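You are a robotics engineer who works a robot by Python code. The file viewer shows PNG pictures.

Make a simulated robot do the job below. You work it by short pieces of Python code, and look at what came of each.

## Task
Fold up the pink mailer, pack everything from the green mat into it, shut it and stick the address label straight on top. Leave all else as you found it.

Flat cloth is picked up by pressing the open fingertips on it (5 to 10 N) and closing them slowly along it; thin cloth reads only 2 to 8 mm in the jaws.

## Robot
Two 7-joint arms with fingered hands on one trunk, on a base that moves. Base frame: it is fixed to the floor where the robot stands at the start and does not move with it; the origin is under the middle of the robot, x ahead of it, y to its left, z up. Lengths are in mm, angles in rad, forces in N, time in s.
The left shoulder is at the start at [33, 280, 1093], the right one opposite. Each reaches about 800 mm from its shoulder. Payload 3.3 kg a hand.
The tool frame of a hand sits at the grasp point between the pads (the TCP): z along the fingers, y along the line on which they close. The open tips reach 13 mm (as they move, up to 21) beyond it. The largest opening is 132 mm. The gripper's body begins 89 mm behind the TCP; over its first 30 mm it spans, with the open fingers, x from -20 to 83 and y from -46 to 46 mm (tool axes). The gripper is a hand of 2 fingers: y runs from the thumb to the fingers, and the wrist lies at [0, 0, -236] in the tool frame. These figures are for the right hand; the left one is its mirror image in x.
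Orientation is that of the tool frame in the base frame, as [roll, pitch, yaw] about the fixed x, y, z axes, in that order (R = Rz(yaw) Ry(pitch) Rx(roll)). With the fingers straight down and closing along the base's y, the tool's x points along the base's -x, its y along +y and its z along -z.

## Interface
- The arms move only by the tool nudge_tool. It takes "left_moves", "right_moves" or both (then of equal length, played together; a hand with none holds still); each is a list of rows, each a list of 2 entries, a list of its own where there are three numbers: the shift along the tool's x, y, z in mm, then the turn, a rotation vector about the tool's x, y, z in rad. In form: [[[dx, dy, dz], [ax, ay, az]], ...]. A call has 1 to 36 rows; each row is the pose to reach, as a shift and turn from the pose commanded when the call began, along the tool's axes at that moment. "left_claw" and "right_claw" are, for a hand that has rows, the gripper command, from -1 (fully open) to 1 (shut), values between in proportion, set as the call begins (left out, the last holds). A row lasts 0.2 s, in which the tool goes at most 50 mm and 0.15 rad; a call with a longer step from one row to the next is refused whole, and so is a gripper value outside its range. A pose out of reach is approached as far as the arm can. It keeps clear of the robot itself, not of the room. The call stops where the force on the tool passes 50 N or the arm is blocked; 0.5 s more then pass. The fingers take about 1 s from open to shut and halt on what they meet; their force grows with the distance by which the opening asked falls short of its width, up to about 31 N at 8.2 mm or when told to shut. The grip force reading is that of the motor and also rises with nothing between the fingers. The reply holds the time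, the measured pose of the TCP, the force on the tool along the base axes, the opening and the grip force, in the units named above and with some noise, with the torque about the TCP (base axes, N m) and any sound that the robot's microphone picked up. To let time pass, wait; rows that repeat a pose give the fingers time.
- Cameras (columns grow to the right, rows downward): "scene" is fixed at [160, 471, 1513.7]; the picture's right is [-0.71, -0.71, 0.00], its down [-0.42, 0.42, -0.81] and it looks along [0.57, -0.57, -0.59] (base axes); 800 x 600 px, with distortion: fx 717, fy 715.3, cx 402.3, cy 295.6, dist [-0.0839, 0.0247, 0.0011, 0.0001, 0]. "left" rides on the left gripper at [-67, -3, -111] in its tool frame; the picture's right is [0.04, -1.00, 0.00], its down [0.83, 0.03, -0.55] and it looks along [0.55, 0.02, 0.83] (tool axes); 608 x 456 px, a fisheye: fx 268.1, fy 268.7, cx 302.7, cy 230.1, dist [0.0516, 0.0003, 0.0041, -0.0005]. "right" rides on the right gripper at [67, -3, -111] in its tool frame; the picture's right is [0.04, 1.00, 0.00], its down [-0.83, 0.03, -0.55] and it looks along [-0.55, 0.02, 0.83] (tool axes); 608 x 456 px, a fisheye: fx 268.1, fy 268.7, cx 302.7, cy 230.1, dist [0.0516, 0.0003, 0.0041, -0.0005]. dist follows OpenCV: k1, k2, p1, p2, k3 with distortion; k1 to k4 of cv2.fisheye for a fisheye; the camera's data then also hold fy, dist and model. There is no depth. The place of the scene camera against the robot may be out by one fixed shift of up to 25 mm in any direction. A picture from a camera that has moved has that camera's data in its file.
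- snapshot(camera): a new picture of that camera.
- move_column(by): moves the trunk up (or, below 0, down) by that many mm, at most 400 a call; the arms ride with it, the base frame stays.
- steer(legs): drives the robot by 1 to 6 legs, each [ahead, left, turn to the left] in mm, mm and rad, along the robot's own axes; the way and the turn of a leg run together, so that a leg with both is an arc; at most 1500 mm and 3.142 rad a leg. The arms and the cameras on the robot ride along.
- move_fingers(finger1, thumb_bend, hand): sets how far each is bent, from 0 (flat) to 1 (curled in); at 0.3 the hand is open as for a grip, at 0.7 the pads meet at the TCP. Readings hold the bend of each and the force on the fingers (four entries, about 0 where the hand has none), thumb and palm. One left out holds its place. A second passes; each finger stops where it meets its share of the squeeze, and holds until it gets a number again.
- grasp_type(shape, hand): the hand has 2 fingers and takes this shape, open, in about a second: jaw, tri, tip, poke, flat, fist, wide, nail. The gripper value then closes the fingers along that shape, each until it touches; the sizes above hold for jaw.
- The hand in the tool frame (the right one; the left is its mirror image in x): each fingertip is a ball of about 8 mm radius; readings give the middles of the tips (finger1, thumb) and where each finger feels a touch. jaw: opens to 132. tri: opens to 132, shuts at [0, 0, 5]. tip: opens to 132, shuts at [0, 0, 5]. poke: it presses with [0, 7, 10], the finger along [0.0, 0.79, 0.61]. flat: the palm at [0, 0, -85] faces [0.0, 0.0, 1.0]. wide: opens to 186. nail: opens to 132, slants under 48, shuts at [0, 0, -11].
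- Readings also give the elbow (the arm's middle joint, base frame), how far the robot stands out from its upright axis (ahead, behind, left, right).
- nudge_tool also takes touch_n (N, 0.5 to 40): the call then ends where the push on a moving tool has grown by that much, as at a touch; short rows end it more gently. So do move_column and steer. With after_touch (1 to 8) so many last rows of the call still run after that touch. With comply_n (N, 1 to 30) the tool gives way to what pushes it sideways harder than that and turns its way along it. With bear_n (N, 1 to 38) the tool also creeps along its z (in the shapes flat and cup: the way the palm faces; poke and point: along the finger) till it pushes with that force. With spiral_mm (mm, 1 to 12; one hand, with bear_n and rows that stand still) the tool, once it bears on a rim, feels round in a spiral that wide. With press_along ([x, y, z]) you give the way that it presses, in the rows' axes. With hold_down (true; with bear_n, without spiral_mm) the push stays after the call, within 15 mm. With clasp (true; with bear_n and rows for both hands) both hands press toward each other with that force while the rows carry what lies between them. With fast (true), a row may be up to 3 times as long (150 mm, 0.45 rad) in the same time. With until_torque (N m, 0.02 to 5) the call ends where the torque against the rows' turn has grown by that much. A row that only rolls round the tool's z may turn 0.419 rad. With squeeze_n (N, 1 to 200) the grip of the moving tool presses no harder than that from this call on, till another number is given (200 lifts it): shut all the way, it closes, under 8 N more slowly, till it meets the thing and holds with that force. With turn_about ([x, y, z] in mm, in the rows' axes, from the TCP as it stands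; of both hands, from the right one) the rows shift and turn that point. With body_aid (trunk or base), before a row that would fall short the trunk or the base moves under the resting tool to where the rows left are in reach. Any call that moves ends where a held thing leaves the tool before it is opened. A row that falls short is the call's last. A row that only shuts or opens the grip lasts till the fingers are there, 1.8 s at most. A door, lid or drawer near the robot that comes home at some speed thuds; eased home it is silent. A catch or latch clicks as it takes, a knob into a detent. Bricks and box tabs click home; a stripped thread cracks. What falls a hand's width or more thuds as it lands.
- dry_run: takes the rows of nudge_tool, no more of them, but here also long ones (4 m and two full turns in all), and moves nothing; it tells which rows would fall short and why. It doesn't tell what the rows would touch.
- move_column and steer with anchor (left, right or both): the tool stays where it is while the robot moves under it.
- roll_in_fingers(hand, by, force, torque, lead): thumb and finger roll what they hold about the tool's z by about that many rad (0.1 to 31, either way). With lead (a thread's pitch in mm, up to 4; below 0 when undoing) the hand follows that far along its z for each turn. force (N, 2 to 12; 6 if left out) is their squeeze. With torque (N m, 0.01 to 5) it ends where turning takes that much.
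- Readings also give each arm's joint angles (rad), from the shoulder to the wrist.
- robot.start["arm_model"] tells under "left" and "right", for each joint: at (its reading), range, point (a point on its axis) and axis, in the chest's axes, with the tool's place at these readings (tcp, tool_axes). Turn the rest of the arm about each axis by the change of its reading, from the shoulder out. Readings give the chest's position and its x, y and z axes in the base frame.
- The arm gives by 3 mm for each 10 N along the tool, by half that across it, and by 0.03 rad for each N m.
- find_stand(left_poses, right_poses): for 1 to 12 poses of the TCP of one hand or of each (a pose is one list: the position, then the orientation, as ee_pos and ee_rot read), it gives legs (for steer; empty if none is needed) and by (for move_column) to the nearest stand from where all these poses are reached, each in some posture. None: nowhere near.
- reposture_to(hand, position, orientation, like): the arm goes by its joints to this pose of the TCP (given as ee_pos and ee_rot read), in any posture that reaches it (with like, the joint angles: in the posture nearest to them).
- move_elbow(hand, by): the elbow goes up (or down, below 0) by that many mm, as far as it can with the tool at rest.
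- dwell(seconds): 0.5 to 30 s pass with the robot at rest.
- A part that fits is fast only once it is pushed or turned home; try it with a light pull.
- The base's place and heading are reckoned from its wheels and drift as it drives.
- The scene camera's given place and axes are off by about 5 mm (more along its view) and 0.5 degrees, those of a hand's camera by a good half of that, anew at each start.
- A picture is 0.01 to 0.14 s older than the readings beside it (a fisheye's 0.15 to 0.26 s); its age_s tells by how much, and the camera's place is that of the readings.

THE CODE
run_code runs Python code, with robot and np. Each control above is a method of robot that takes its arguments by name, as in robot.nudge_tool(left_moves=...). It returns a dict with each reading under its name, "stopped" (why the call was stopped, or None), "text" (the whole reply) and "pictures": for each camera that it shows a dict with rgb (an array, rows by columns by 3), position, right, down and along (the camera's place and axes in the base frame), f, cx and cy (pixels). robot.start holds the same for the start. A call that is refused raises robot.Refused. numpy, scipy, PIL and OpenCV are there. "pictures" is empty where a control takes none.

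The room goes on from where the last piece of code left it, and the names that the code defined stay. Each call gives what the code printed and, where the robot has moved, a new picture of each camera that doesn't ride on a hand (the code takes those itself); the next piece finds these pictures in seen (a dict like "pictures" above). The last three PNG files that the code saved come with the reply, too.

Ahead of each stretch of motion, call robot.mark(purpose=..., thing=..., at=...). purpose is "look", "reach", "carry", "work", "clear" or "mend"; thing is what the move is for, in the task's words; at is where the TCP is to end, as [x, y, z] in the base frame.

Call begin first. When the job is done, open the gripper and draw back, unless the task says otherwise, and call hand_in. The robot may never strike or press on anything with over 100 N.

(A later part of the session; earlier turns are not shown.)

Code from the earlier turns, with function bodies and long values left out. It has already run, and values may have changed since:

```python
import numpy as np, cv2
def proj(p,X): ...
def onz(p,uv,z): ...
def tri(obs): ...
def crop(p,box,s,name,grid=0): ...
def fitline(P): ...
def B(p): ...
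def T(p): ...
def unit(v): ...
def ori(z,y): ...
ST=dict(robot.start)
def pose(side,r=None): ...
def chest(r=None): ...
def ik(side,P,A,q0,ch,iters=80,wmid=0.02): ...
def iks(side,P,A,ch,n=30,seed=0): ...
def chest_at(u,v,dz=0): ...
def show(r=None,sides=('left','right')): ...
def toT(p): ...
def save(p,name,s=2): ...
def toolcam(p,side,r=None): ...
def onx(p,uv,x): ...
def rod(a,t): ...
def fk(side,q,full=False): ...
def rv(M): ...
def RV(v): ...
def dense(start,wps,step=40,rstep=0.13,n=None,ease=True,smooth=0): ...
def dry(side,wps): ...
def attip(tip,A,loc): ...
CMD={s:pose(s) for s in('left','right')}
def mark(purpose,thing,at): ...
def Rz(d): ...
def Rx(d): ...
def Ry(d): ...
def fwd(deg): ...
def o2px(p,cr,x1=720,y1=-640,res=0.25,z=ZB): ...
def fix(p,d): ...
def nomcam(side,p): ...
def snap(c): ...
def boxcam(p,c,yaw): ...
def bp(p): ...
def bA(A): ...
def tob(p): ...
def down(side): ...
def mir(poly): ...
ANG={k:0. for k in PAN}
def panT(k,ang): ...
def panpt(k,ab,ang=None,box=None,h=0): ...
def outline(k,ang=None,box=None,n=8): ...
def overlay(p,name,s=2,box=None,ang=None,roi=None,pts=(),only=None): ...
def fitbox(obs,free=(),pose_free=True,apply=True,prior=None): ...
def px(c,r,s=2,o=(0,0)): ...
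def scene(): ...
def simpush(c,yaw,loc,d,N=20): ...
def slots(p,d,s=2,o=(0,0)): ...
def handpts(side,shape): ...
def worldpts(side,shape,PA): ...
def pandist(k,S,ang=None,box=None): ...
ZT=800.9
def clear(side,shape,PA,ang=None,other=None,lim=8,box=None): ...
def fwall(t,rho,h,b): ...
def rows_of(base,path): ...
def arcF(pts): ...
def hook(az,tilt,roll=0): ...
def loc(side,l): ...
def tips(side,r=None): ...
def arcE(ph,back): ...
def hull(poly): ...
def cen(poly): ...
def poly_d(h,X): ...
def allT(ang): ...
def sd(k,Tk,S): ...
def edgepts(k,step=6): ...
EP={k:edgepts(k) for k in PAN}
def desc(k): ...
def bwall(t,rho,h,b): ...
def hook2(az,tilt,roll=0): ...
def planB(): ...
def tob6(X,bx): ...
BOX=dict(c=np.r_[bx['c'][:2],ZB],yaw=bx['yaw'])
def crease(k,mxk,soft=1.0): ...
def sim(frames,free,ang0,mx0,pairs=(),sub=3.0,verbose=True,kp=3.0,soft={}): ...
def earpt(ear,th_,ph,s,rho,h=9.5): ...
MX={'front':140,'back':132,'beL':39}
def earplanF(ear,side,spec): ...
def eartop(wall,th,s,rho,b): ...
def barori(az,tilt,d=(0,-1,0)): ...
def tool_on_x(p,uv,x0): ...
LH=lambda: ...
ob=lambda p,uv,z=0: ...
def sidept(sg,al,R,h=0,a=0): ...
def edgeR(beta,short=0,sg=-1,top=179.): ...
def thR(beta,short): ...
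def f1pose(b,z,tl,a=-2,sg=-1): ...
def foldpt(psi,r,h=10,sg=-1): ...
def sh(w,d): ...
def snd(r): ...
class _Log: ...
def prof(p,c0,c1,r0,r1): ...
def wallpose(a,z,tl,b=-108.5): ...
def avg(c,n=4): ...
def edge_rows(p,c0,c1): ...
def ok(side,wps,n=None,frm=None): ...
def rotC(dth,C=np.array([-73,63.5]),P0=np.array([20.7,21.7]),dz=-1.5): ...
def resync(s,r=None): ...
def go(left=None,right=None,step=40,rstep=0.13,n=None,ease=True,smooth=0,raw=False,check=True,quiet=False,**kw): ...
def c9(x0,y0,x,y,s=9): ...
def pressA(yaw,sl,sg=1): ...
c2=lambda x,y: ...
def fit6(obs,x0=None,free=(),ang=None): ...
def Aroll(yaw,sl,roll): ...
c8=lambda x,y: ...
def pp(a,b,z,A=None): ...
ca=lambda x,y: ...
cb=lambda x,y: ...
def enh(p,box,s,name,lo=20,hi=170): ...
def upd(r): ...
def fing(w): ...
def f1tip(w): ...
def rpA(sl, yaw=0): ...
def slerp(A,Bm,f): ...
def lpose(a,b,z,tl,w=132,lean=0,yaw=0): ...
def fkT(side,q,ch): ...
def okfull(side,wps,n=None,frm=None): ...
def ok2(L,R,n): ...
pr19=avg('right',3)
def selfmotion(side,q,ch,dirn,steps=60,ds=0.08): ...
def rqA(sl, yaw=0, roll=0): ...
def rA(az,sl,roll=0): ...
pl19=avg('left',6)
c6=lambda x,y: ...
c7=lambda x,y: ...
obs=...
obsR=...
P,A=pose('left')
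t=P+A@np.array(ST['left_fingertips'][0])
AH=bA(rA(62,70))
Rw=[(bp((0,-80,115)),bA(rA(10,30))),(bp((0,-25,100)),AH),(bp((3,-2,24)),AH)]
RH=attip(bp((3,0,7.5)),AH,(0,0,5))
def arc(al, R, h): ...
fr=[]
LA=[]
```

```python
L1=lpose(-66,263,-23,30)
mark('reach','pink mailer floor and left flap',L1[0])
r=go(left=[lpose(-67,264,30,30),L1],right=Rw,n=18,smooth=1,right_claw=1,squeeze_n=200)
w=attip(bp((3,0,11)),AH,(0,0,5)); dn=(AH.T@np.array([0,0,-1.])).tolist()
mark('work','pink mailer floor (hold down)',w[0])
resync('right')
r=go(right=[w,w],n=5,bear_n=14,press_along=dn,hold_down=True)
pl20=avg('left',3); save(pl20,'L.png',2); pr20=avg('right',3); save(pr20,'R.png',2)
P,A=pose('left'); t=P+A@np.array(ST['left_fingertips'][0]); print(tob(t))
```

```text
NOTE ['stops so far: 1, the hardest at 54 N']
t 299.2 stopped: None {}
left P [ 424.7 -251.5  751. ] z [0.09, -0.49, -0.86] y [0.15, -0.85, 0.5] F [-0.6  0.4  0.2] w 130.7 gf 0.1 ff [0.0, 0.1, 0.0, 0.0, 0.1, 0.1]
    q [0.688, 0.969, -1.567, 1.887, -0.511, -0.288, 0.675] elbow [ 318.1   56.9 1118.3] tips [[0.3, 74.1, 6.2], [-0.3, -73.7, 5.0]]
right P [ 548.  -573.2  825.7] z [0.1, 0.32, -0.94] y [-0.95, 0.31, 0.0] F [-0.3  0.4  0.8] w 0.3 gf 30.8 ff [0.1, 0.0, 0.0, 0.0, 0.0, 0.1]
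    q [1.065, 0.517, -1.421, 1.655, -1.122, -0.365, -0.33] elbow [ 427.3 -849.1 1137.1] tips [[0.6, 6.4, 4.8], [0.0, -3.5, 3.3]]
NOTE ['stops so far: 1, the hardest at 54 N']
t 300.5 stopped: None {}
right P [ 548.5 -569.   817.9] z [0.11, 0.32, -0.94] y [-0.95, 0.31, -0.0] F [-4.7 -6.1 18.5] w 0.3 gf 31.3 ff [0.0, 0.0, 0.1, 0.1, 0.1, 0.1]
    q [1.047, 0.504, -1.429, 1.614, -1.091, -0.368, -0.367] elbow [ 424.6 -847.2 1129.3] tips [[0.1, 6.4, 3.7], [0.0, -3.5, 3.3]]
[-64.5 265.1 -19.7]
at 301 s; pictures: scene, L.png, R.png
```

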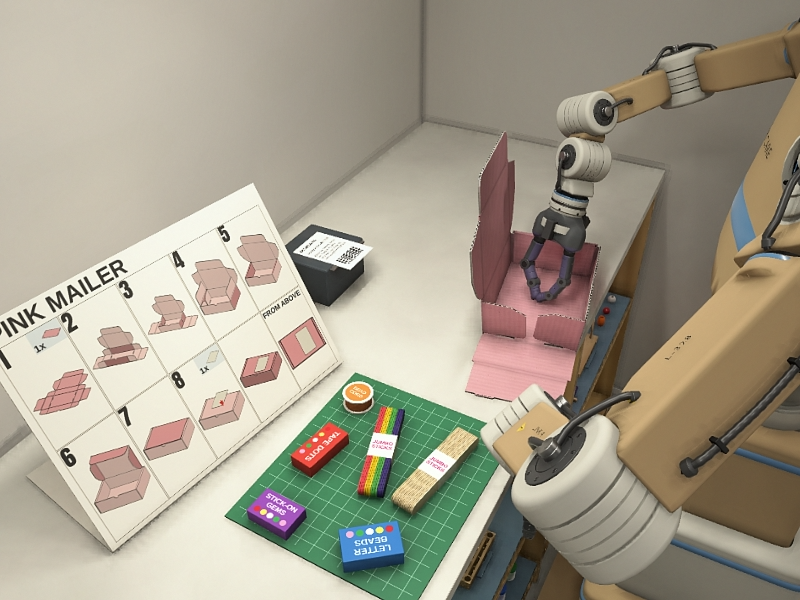

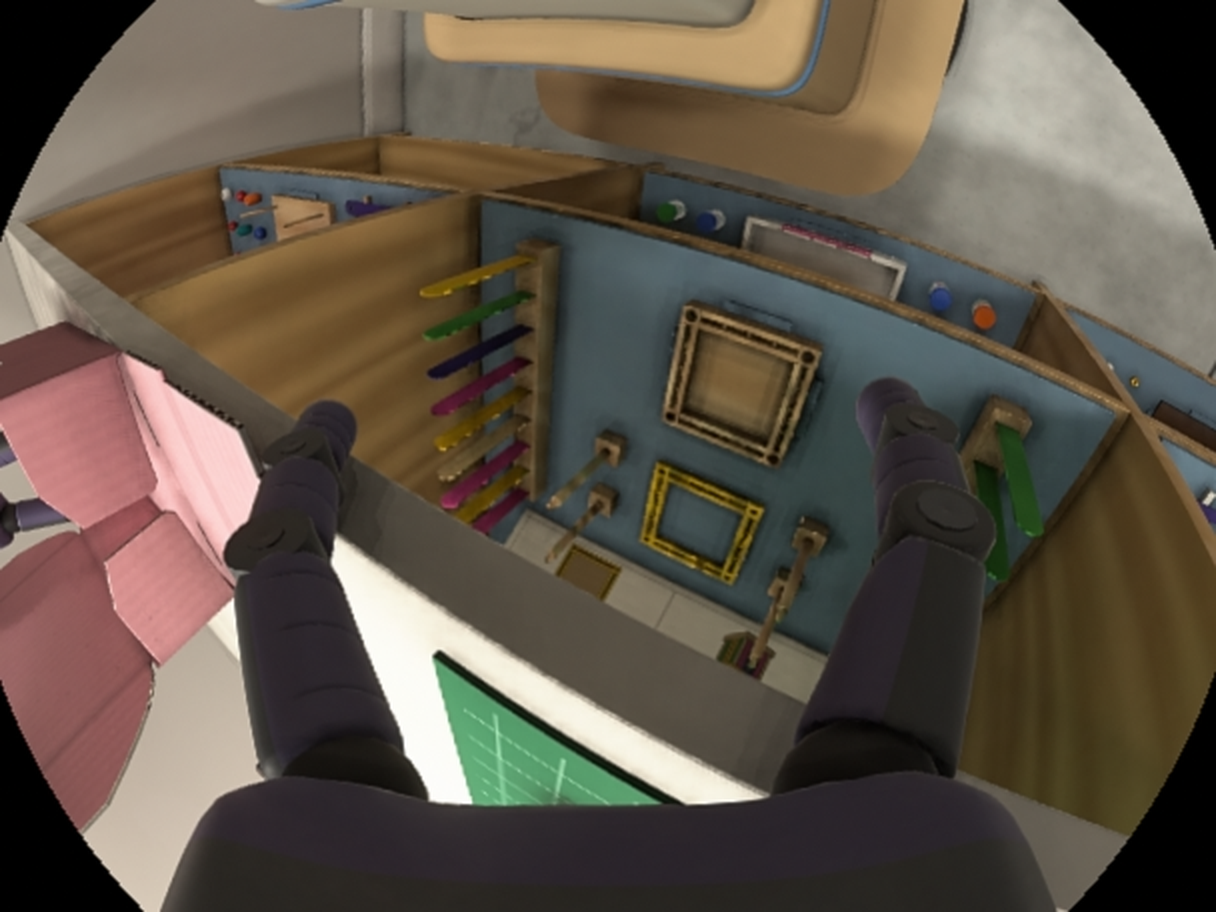

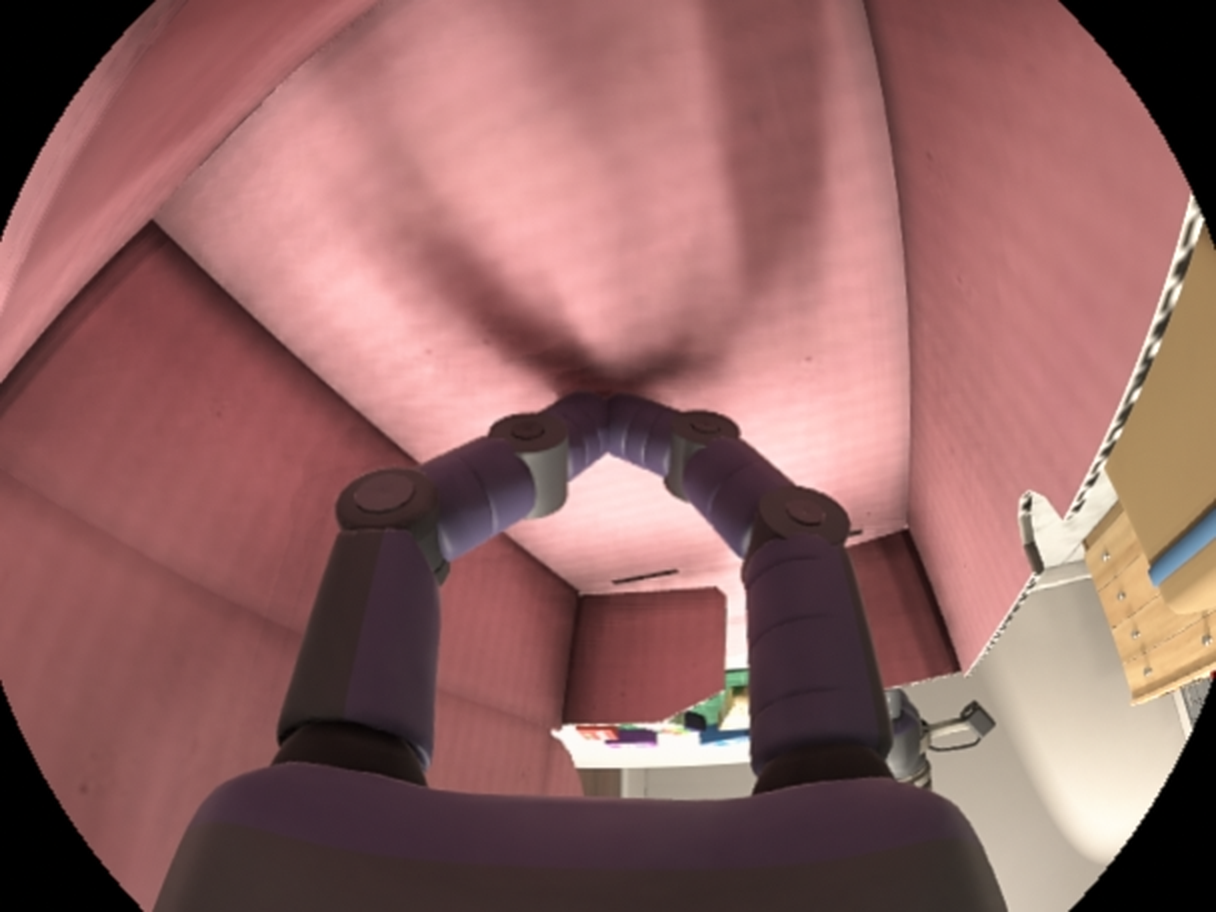

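```python
for z in (0,-3): print(ob(pl20,c2(241,430),z), ob(pl20,c2(163,373),z))
LA=[]
for al,R,h,tl,a in [(0,127,23,30,-65),(6,127,22,30,-65),(14,126,19,30,-64),(25,123,15,30,-63),(38,119,12,28,-61),(52,115,10,26,-52),(66,112,9,22,-42),(76,110,9,18,-38)]:
    b,z=arc(al,R,h); LA.append(lpose(a,b,z,tl))
mark('work','pink mailer left side wall',LA[3][0])
r=go(left=LA[:4],n=9,touch_n=10); show(sides=['right'])
pl21=avg('left',2); save(pl21,'L.png',2)
```

```text
[-72.3 256.7   0. ] [-78.9 195.1   0. ]
[-68.1 246.9  -3. ] [-75.2 180.8  -3. ]
NOTE ['stops so far: 1, the hardest at 54 N']
t 304.4 stopped: None {}
left P [ 435.3 -283.9  811.1] z [0.09, -0.49, -0.86] y [0.15, -0.85, 0.5] F [-0.8  0.7 -0.9] w 130.9 gf 0.0 ff [1.2, 0.0, 0.0, 0.0, 0.0, 0.0]
    q [0.81, 0.942, -1.499, 2.079, -0.723, -0.391, 0.923] elbow [ 339.4   51.6 1129.9] tips [[0.3, 74.1, 6.2], [-0.4, -73.6, 3.8]]
t 304.4 stopped: None {}
right P [ 550.3 -568.2  816.4] z [0.11, 0.32, -0.94] y [-0.95, 0.31, -0.0] F [ 0.  -3.7 13.7] w 0.3 gf 31.0 ff [0.0, 0.0, 0.0, 0.0, 0.0, 0.0]
    q [1.047, 0.503, -1.429, 1.618, -1.091, -0.374, -0.365] elbow [ 423.9 -844.8 1133.3] tips [[0.2, 6.1, 3.7], [0.0, -3.5, 3.3]]
at 304 s; pictures: scene, L.png
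```

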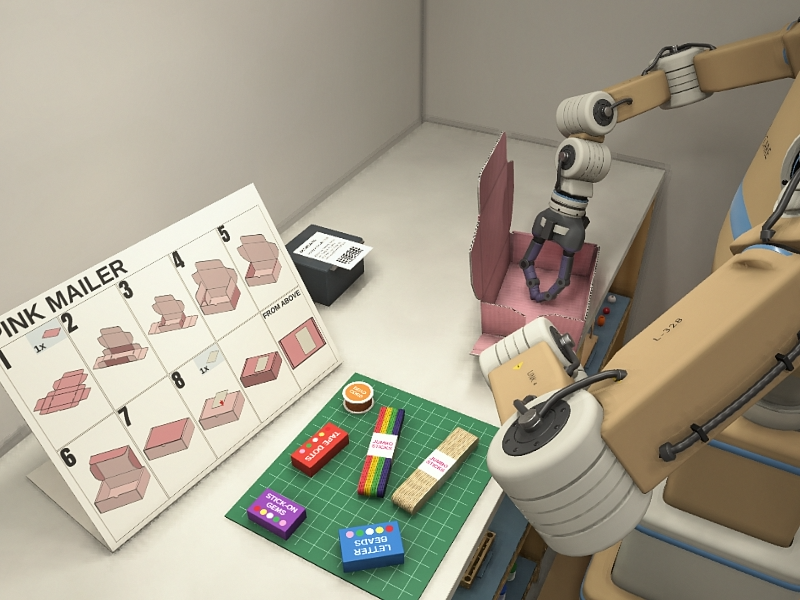

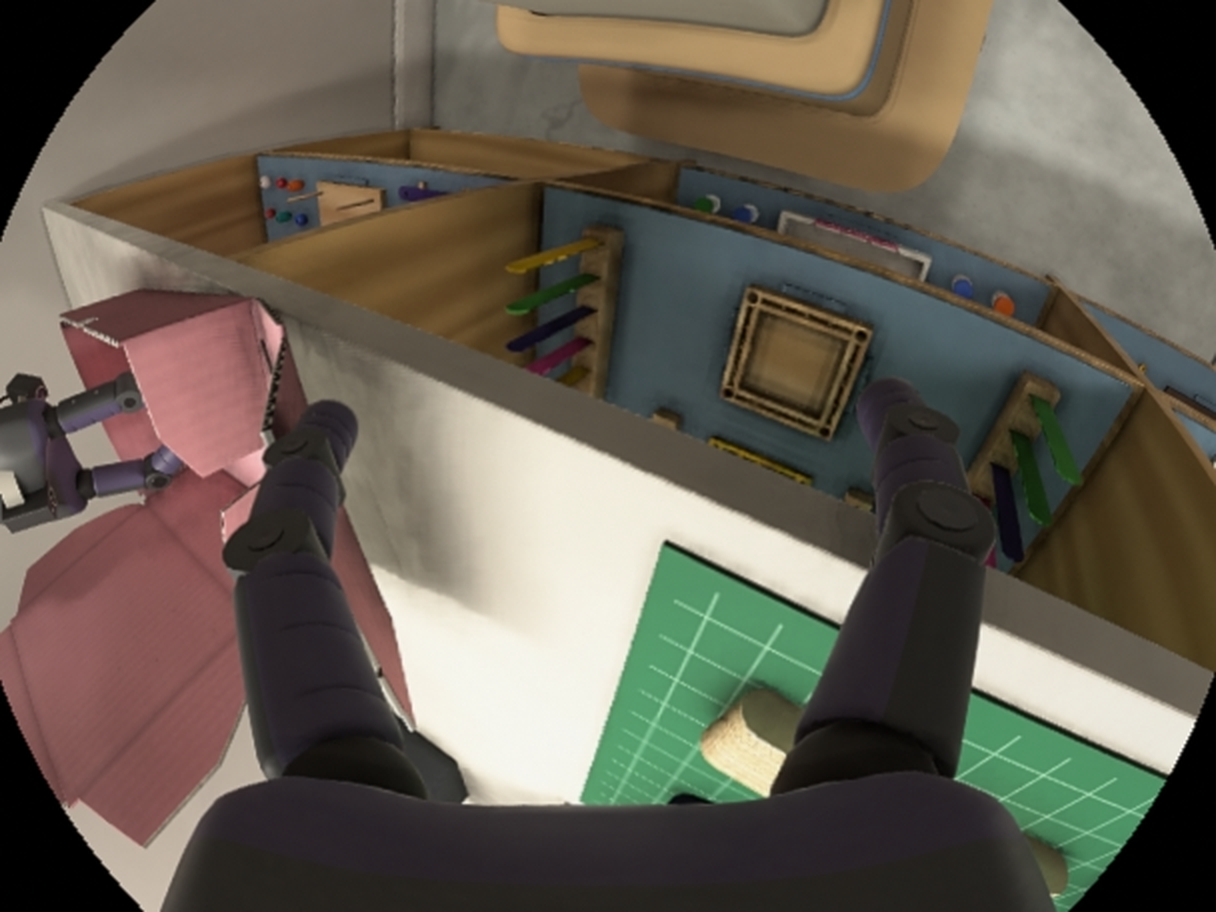

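```python
print(list(EP.keys()))
def foldL(psi,r,h=10):
    t=np.radians(psi); t1=t/2
    return 111.5-6*np.sin(t1)-r*np.sin(t)+h*np.cos(t), 65.5+6*np.cos(t1)+r*np.cos(t)+h*np.sin(t)
S1=[(*arc(38,119,12),28,-57,0),(*arc(52,115,10),26,-48,0),(*arc(66,112,9),23,-38,0),(*arc(76,110,9),22,-33,0)]
S2=[(*arc(86,109,9),24,-30,2)]
S3=[(*foldL(15,42),24,-28,4),(*foldL(40,42),22,-28,6),(*foldL(65,41),19,-28,9),(*foldL(90,39),15,-28,12),(*foldL(112,38),11,-27,15),(*foldL(135,38),7,-26,19),(*foldL(152,38),3,-25,23),(82,31,1,-24,26)]
P1=[lpose(a,b,z,tl,132,ln) for b,z,tl,a,ln in S1]; P2=[lpose(a,b,z,tl,43,ln) for b,z,tl,a,ln in S2]; P3=[lpose(a,b,z,tl,43,ln) for b,z,tl,a,ln in S3]
fr=[[('left',fing(132),PA)] for PA in LA[:4]+P1]+[[('left',fing(43),PA)] for PA in P2+P3]
an0=dict(ANG); an0.update(beL=90,feL=90,front=90,back=90,outL=0,topL=0,inL=0)
ang1,mx1,log=sim(fr,['outL','topL','inL'],an0,MX,pairs=[('beL','outL'),('feL','outL')])
RHn=('right','shut',pose('right'))
for (b,z,*_),PA in zip(S2+S3,P2+P3): print(round(b),round(z),{k:v for k,v in clear('left',fing(43),PA,other=RHn,lim=10).items() if not k.endswith(('inL','outL','topL'))})
print(ok('left',P1+P2+P3,n=34))
```

```text
['base', 'front', 'back', 'lid', 'tuck', 'feL', 'beL', 'outL', 'topL', 'inL', 'dustL', 'feR', 'beR', 'outR', 'topR', 'inR', 'dustR']
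{'outL': 0, 'topL': 0, 'inL': 0} {} low -105.3
{'outL': 3, 'topL': 2, 'inL': 2} {'lf1-inL': 0.6} low -90.9
{'outL': 8, 'topL': 5, 'inL': 4} {'lf1-inL': 1.7} low -70.3
{'outL': 18, 'topL': 7, 'inL': 6} {'lf1-inL': 2.0} low -43.9
{'outL': 32, 'topL': 6, 'inL': 6} {'lf1-inL': 1.8} low -14.0
{'outL': 48, 'topL': 4, 'inL': 4} {'lf1-inL': 1.7} low 11.3
{'outL': 63, 'topL': 4, 'inL': 3} {'lf1-inL': 1.6} low 32.6
{'outL': 73, 'topL': 3, 'inL': 3} {'lf1-inL': 1.5} low 40.8
{'outL': 84, 'topL': 4, 'inL': 3} {'lf1-inL': 1.1} low 75.8
{'outL': 91, 'topL': 6, 'inL': 5} {'lf1-inL': 2.2, 'beL/outL': 0.9, 'feL/outL': 0.9} low 83.4
{'outL': 91, 'topL': 20, 'inL': 14} {'lf1-inL': 4.6, 'beL/outL': 2.9, 'feL/outL': 2.9} low 80.5
{'outL': 91, 'topL': 42, 'inL': 17} {'lf1-inL': 4.4, 'beL/outL': 1.9, 'feL/outL': 1.9} low 70.7
{'outL': 91, 'topL': 68, 'inL': 14} {'lf1-inL': 3.7, 'beL/outL': 0.5, 'feL/outL': 0.5} low 57.5
{'outL': 84, 'topL': 95, 'inL': 12} {'lth-outL': 0.6, 'lf1-inL': 2.6} low 45.7
{'outL': 75, 'topL': 117, 'inL': 12} {'lth-outL': 1.3, 'lf1-inL': 2.0} low 33.9
{'outL': 66, 'topL': 130, 'inL': 12} {'lth-topL': 0.7, 'lf1-inL': 1.8} low 28.0
{'outL': 63, 'topL': 138, 'inL': 12} {'lth-topL': 0.6, 'lf1-inL': 1.8} low 22.8
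128 107 {}
110 115 {}
90 110 {}
75 97 {}
68 80 {}
68 64 {}
72 48 {}
79 38 {}
82 31 {}
hort: row 31, 32, 33, 34 (row 31: the arm would meet the robot's body; short by 5.0 mm and 0.035 rad; anothe
at 304 s; pictures: scene
```

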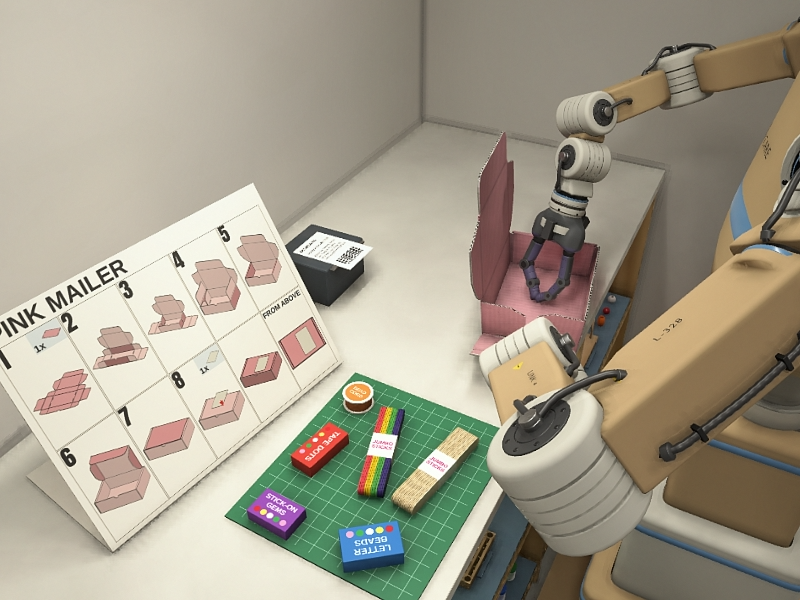

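```python
def lpin(a,z,tl,ln,b=108.3,yaw=0):
    A=Rz(yaw)@RV(np.array([0,-1,0.])*np.radians(ln))@hook2(-90,tl,0); return attip(bp((a,b,z)),bA(A),(0,0,5))
an90=dict(ANG); an90.update(outL=90,topL=90,inL=90,beL=90,feL=90)
for a,tl,ln in [(-24,1,26),(-30,8,26),(-35,10,20),(-40,10,15),(-30,14,30),(-20,14,38),(-45,14,10)]:
    PA=lpin(a,30,tl,ln)
    cl={k:v for k,v in clear('left',fing(8),PA,ang=an90,lim=6).items() if not k.endswith(('inL','outL','feL'))}
    best=[]
    for ap,az,sl in [(22,62,70),(24,75,60),(24,80,50),(28,50,60)]:
        RP=attip(bp((ap,105,76)),bA(rA(az,sl)),(0,0,5))
        c=clear('right','shut',RP,ang=an90,other=('left',fing(8),PA),lim=14)
        best.append((round(min([v for k,v in c.items() if '~' in k]+[26])),round(min([v for k,v in c.items() if k.endswith(('lid','dustL','tuck'))]+[14]))))
    print(a,tl,ln,ok('left',P1+P2+P3[:5]+[PA],n=34)[:60],cl,best)
```

```text
-24 1 26 hort: row 31, 32, 33, 34 (row 31: the arm would meet the rob {} [(8, 14), (17, 14), (17, 12), (1, 14)]
-30 8 26 OK {} [(17, 14), (25, 14), (22, 12), (14, 14)]
-35 10 20 OK {} [(12, 14), (21, 14), (19, 12), (12, 14)]
-40 10 15 OK {} [(7, 14), (19, 14), (17, 12), (8, 14)]
-30 14 30 OK {} [(26, 14), (26, 14), (26, 12), (26, 14)]
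-20 14 38 hort: row 33, 34 (row 33: the arm would meet the robot's bod {} [(26, 14), (26, 14), (26, 12), (26, 14)]
-45 14 10 OK {} [(9, 14), (16, 14), (16, 12), (11, 14)]
at 304 s; pictures: scene
```

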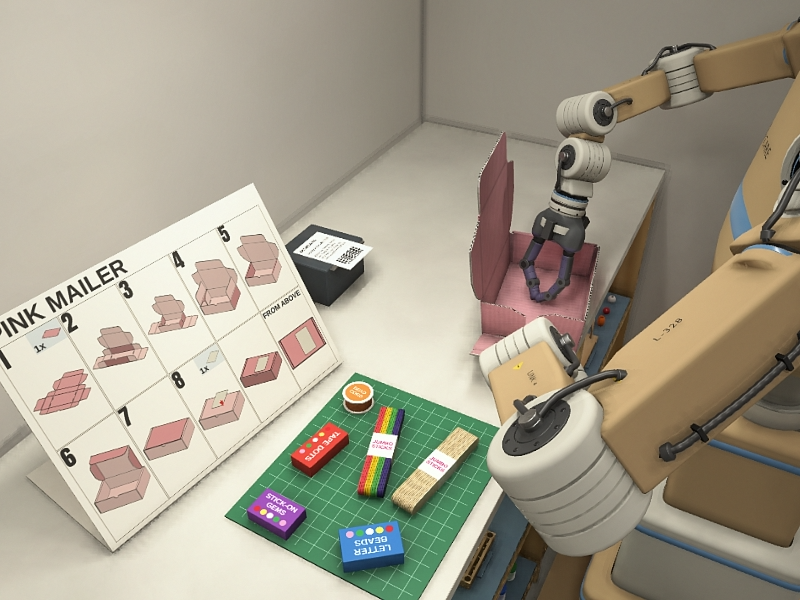

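```python
S3=[(*foldL(15,42),24,-30,4),(*foldL(40,42),22,-30,6),(*foldL(65,41),19,-30,9),(*foldL(90,39),15,-30,12)]
P3=[lpose(a,b,z,tl,43,ln) for b,z,tl,a,ln in S3]
mark('work','pink mailer left side wall',P3[-1][0])
r=go(left=P1,n=7,smooth=1,quiet=True); print(ST['left_finger forces'])
r=go(left=P2,n=4,left_claw=1-2*43/186,squeeze_n=200,quiet=True); print(ST['left_finger forces'],ST['left_fingertips'])
pl22=avg('left',1); save(pl22,'L.png',2); pr22=avg('right',1); save(pr22,'R.png',2)
show()
```

```text
NOTE ['stops so far: 1, the hardest at 54 N']
[0.9, 0.0, 0.0, 0.0, 0.0, 0.0]
NOTE ['stops so far: 1, the hardest at 54 N']
[0.6, 0.0, 0.1, 0.0, 0.1, 0.1] [[0.3, 33.9, 6.6], [0.2, -45.1, 5.0]]
t 308.3 stopped: None {}
left P [ 491.7 -414.4  905.1] z [0.1, -0.39, -0.91] y [0.14, -0.9, 0.41] F [0.4 0.3 0.8] w 66.1 gf 0.1 ff [0.6, 0.0, 0.1, 0.0, 0.1, 0.1]
    q [1.227, 0.358, -1.466, 1.977, -1.248, -0.414, 1.637] elbow [ 463.4  -92.3 1171. ] tips [[0.3, 33.9, 6.6], [0.2, -45.1, 5.0]]
right P [ 550.3 -568.1  816.4] z [0.11, 0.32, -0.94] y [-0.95, 0.31, -0.0] F [-1.8 -4.6 15.3] w 0.3 gf 30.4 ff [0.0, 0.0, 0.0, 0.0, 0.1, 0.0]
    q [1.047, 0.503, -1.428, 1.621, -1.089, -0.375, -0.363] elbow [ 425.3 -845.5 1133.4] tips [[0.2, 6.1, 3.7], [0.0, -3.5, 3.3]]
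at 309 s; pictures: scene, L.png, R.png
```

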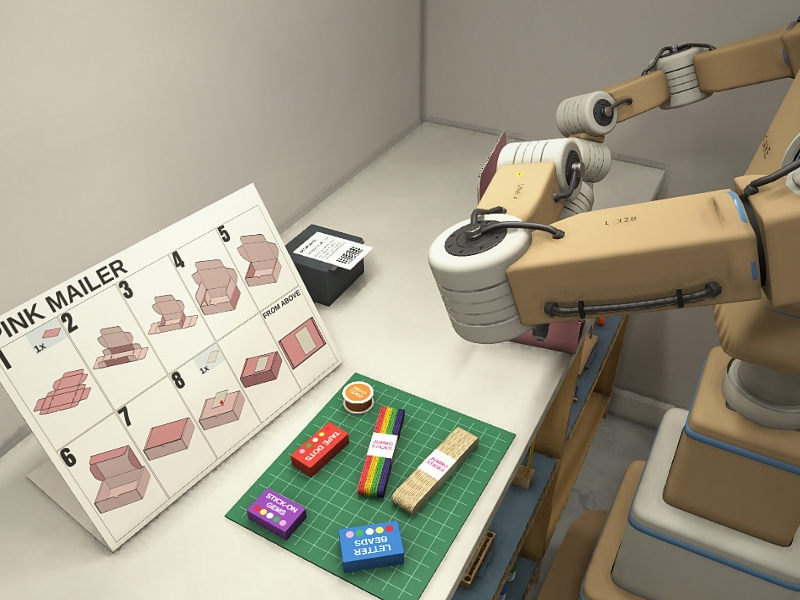

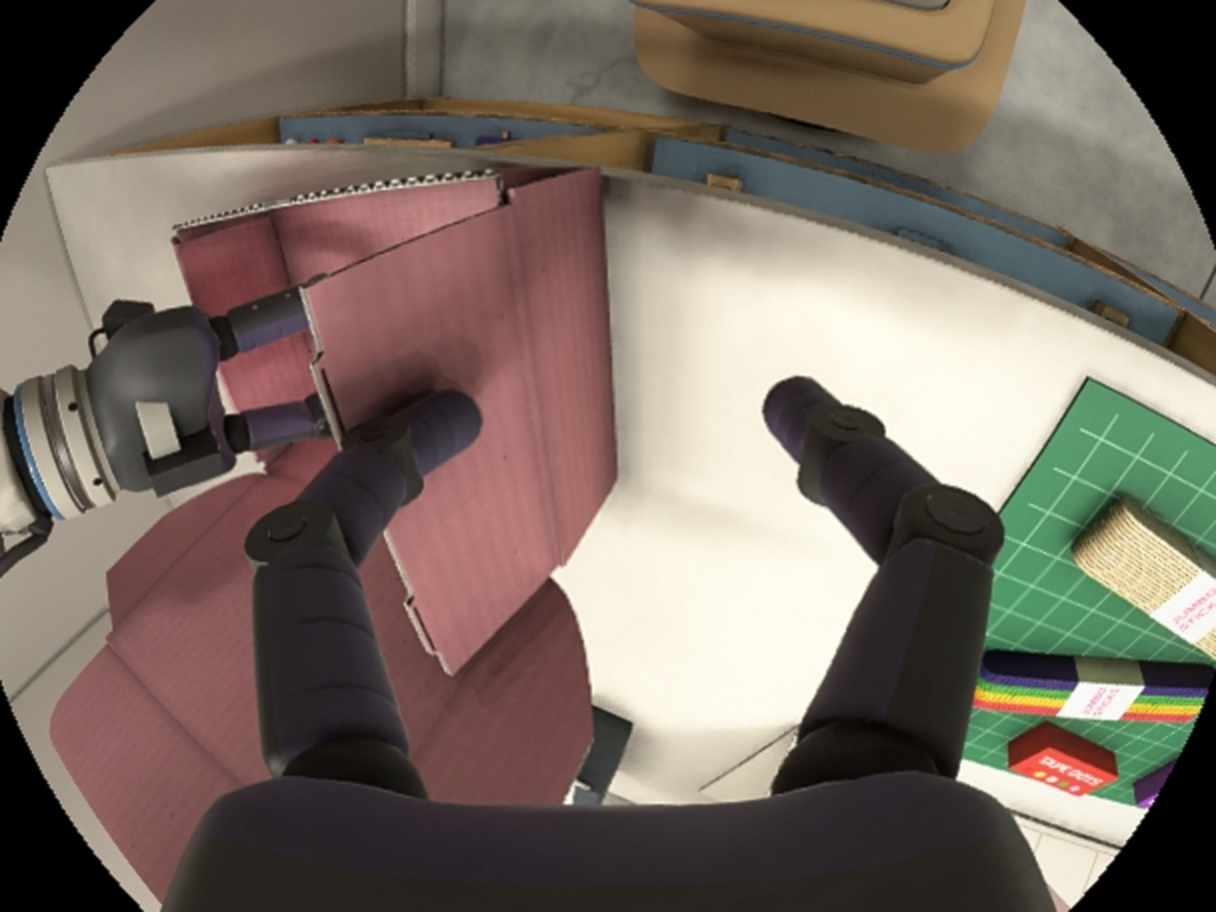

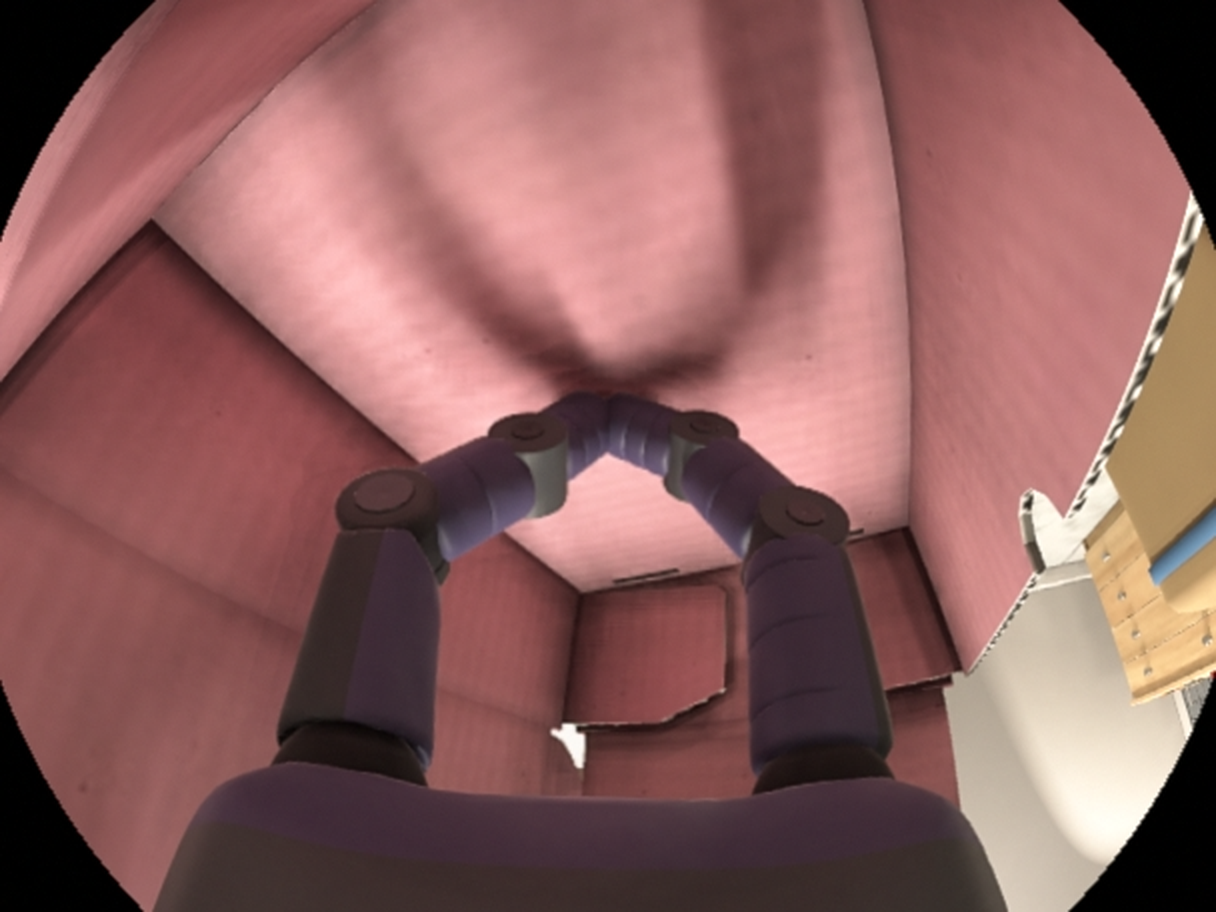

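```python
r=go(left=P3,n=8,smooth=1); 
pl23=avg('left',1); save(pl23,'L.png',2); pr23=avg('right',1); save(pr23,'R.png',2)
P,A=pose('left'); print([tob(P+A@np.array(t)) for t in ST['left_fingertips']])
```

```text
NOTE ['stops so far: 1, the hardest at 54 N']
t 310.7 stopped: None {}
left P [ 501.6 -474.1  882.6] z [0.24, -0.22, -0.94] y [0.12, -0.96, 0.25] F [-0.   0.9  1.5] w 42.6 gf 0.0 ff [2.0, 0.0, 0.1, 0.1, 0.0, 0.1]
    q [1.408, -0.063, -1.758, 1.721, -1.237, -0.487, 1.878] elbow [ 481.1 -214.8 1211.3] tips [[0.7, 30.2, 6.0], [0.1, -29.8, 4.5]]
[array([-27.4,  69.5,  82. ]), array([-25.1, 127.8,  68. ])]
at 311 s; pictures: scene, L.png, R.png
```

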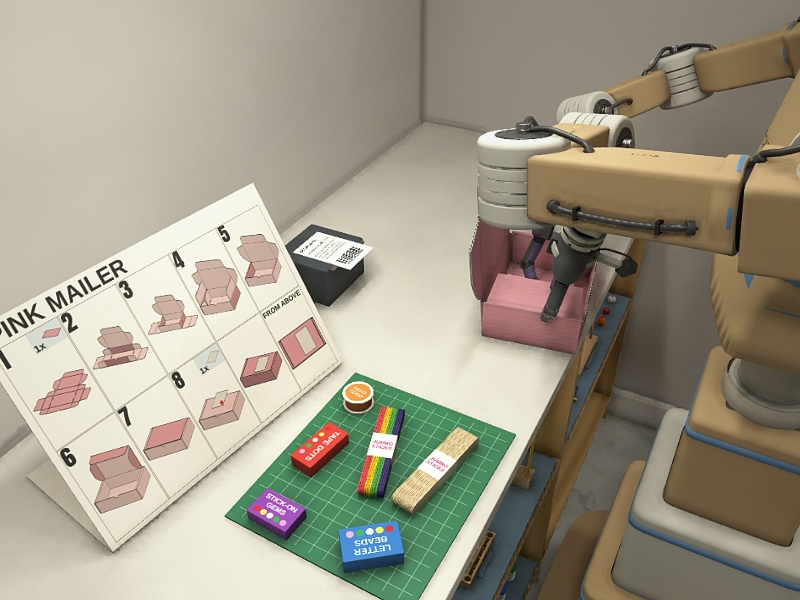

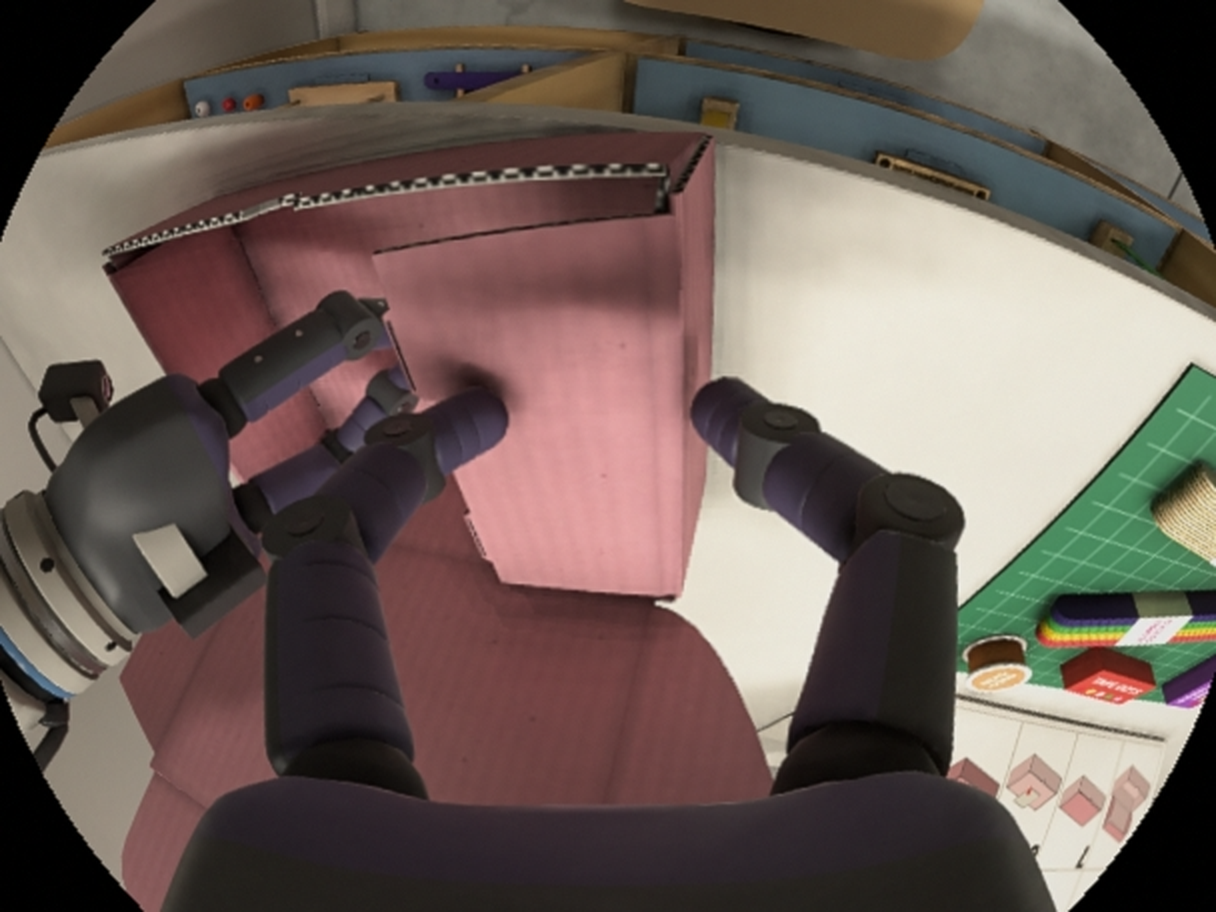

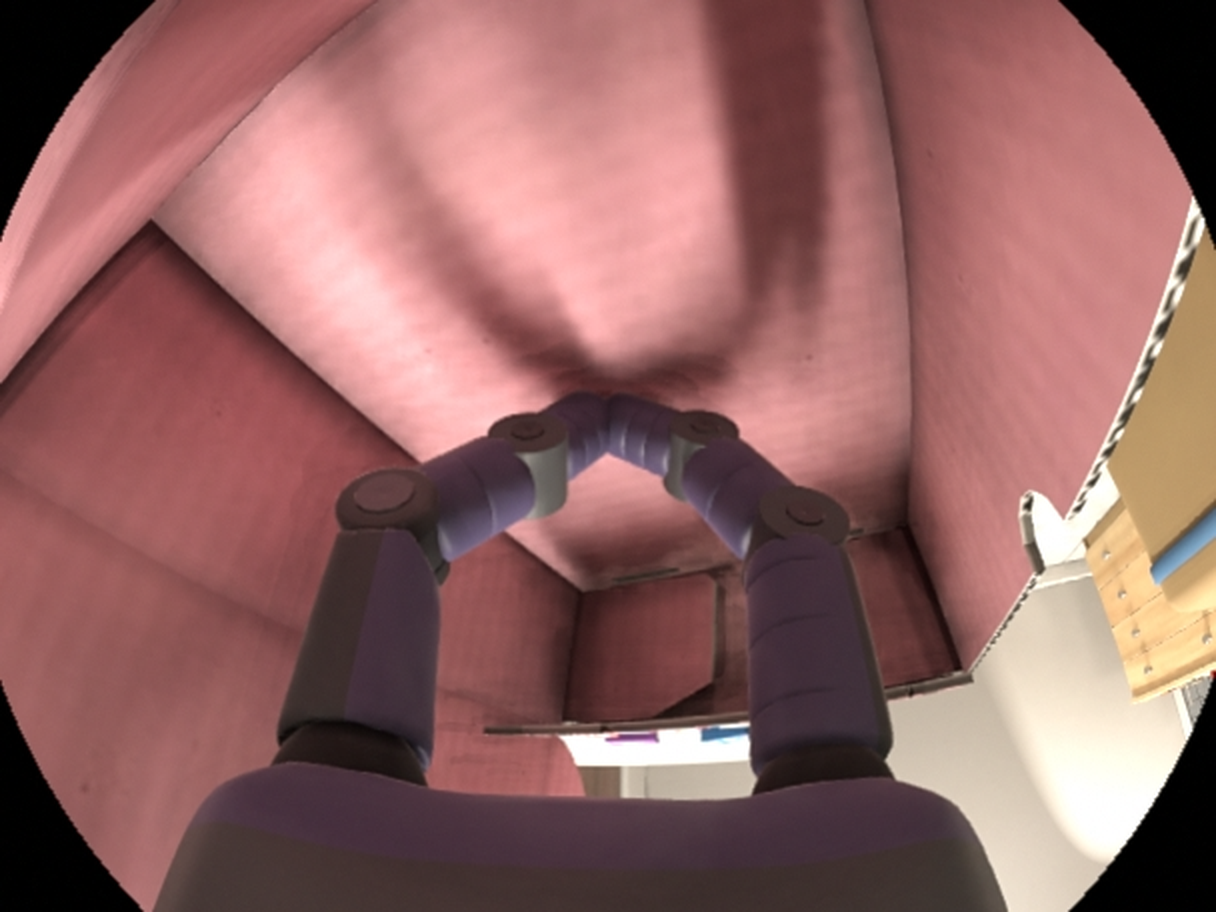

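```python
pr23=avg('right',6); enh(pr23,(270,250,500,380),5,'R.png',10,160)
c5=lambda x,y:c9(270,250,x,y,5)
for nm,p,o in (('before',pr20,[(120,178,725,690),(76,178,725,592)]),('now',pr23,[(120,178,713,683),(76,178,716,578)])):
    fitbox([(p,'beL',(x,y),c2(u,v)) for x,y,u,v in o]+[(p,'base',(54,105.5),c2(613,581)),(p,'base',(24,105.5),c2(677,571)),(p,'base',(73.5,-104.6),c2(152,221)),(p,'base',(-73.5,109),c2(907,527)),(p,'back',(138.5,109),c2(563,724))],free=('beL','back'),apply=False)
```

```text
fit [ 541.7 -564.9  802.8] 9.51 {'beL': np.float64(82.3), 'back': np.float64(85.0)} res [ 0.6  1.   0.7 -1.  -0.3  0.9 -0.4  0.2  0.1 -0.2 -0.5 -0.8 -0.5  3.7]
fit [ 540.9 -562.3  802.8] 9.43 {'beL': np.float64(97.8), 'back': np.float64(84.7)} res [ 0.5  1.  -0.  -1.2  0.1  0.9  0.1  0.3 -0.2 -0.2  0.1 -0.2 -0.7  3.7]
at 311 s; pictures: R.png
```

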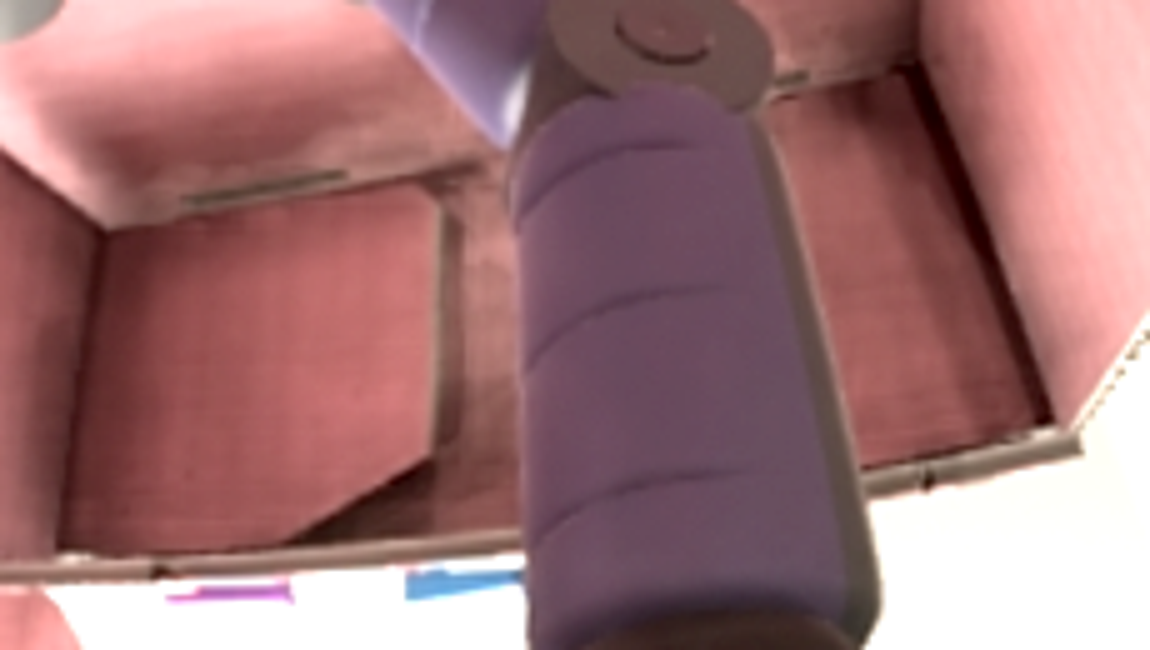

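```python
for q,z in (((680,300),65),((682,450),65),((714,300),-1),((711,140),-1),((664,172),63)): print(q,ob(pl23,c2(*q),z))
P4=[lpose(-30,*foldL(112,38),12,43,15),lpose(-30,*foldL(128,38),10,43,17)]
P4[0]=(P4[0][0]+bA(np.eye(3))@[0,-1,0],P4[0][1])
mark('work','pink mailer left inner wall',lpin(-30,29,8,22)[0])
r=go(left=P4,n=4,smooth=1,quiet=True); print(ST['left_finger forces'])
r=go(left=[lpin(-30,39,9,20,b=104),lpin(-30,30,8,22,b=107)],n=5,left_claw=1-2*22/186,squeeze_n=200)
P,A=pose('left'); print([tob(P+A@np.array(t)) for t in ST['left_fingertips']])
pl24=avg('left',1); save(pl24,'L.png',2); pr24=avg('right',2); enh(pr24,(270,250,500,380),5,'R.png',10,160)
```

```text
(680, 300) [-54.9 115.6  65. ]
(682, 450) [ -9. 116.  65.]
(714, 300) [-19.3 118.1  -1. ]
(711, 140) [-75.4 116.7  -1. ]
(664, 172) [-82.8 112.8  63. ]
NOTE ['stops so far: 1, the hardest at 54 N']
[3.2, 0.1, 0.0, 0.0, 0.0, 0.0]
NOTE ['stops so far: 1, the hardest at 54 N', 'stopped in row 5 (left hand): the held thing left the tool; the commanded pose is now the measured one']
t 313.6 stopped: stopped in row 5 (left hand): the held thing left the tool; the commanded pose is now the measured one {}
left P [ 498.7 -469.   845.6] z [0.38, -0.08, -0.92] y [0.12, -0.98, 0.14] F [ 0.2 -2.5  1.9] w 33.8 gf 5.2 ff [3.1, 0.0, 0.0, 0.0, 0.7, 0.0]
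    q [1.386, -0.258, -1.944, 1.611, -1.297, -0.6, 2.049] elbow [ 462.6 -271.  1199.6] tips [[0.2, 23.5, 3.7], [-0.2, -20.9, 2.4]]
[array([-29.3,  82. ,  42.7]), array([-28. , 126.1,  37.6])]
at 314 s; pictures: scene, L.png, R.png
```

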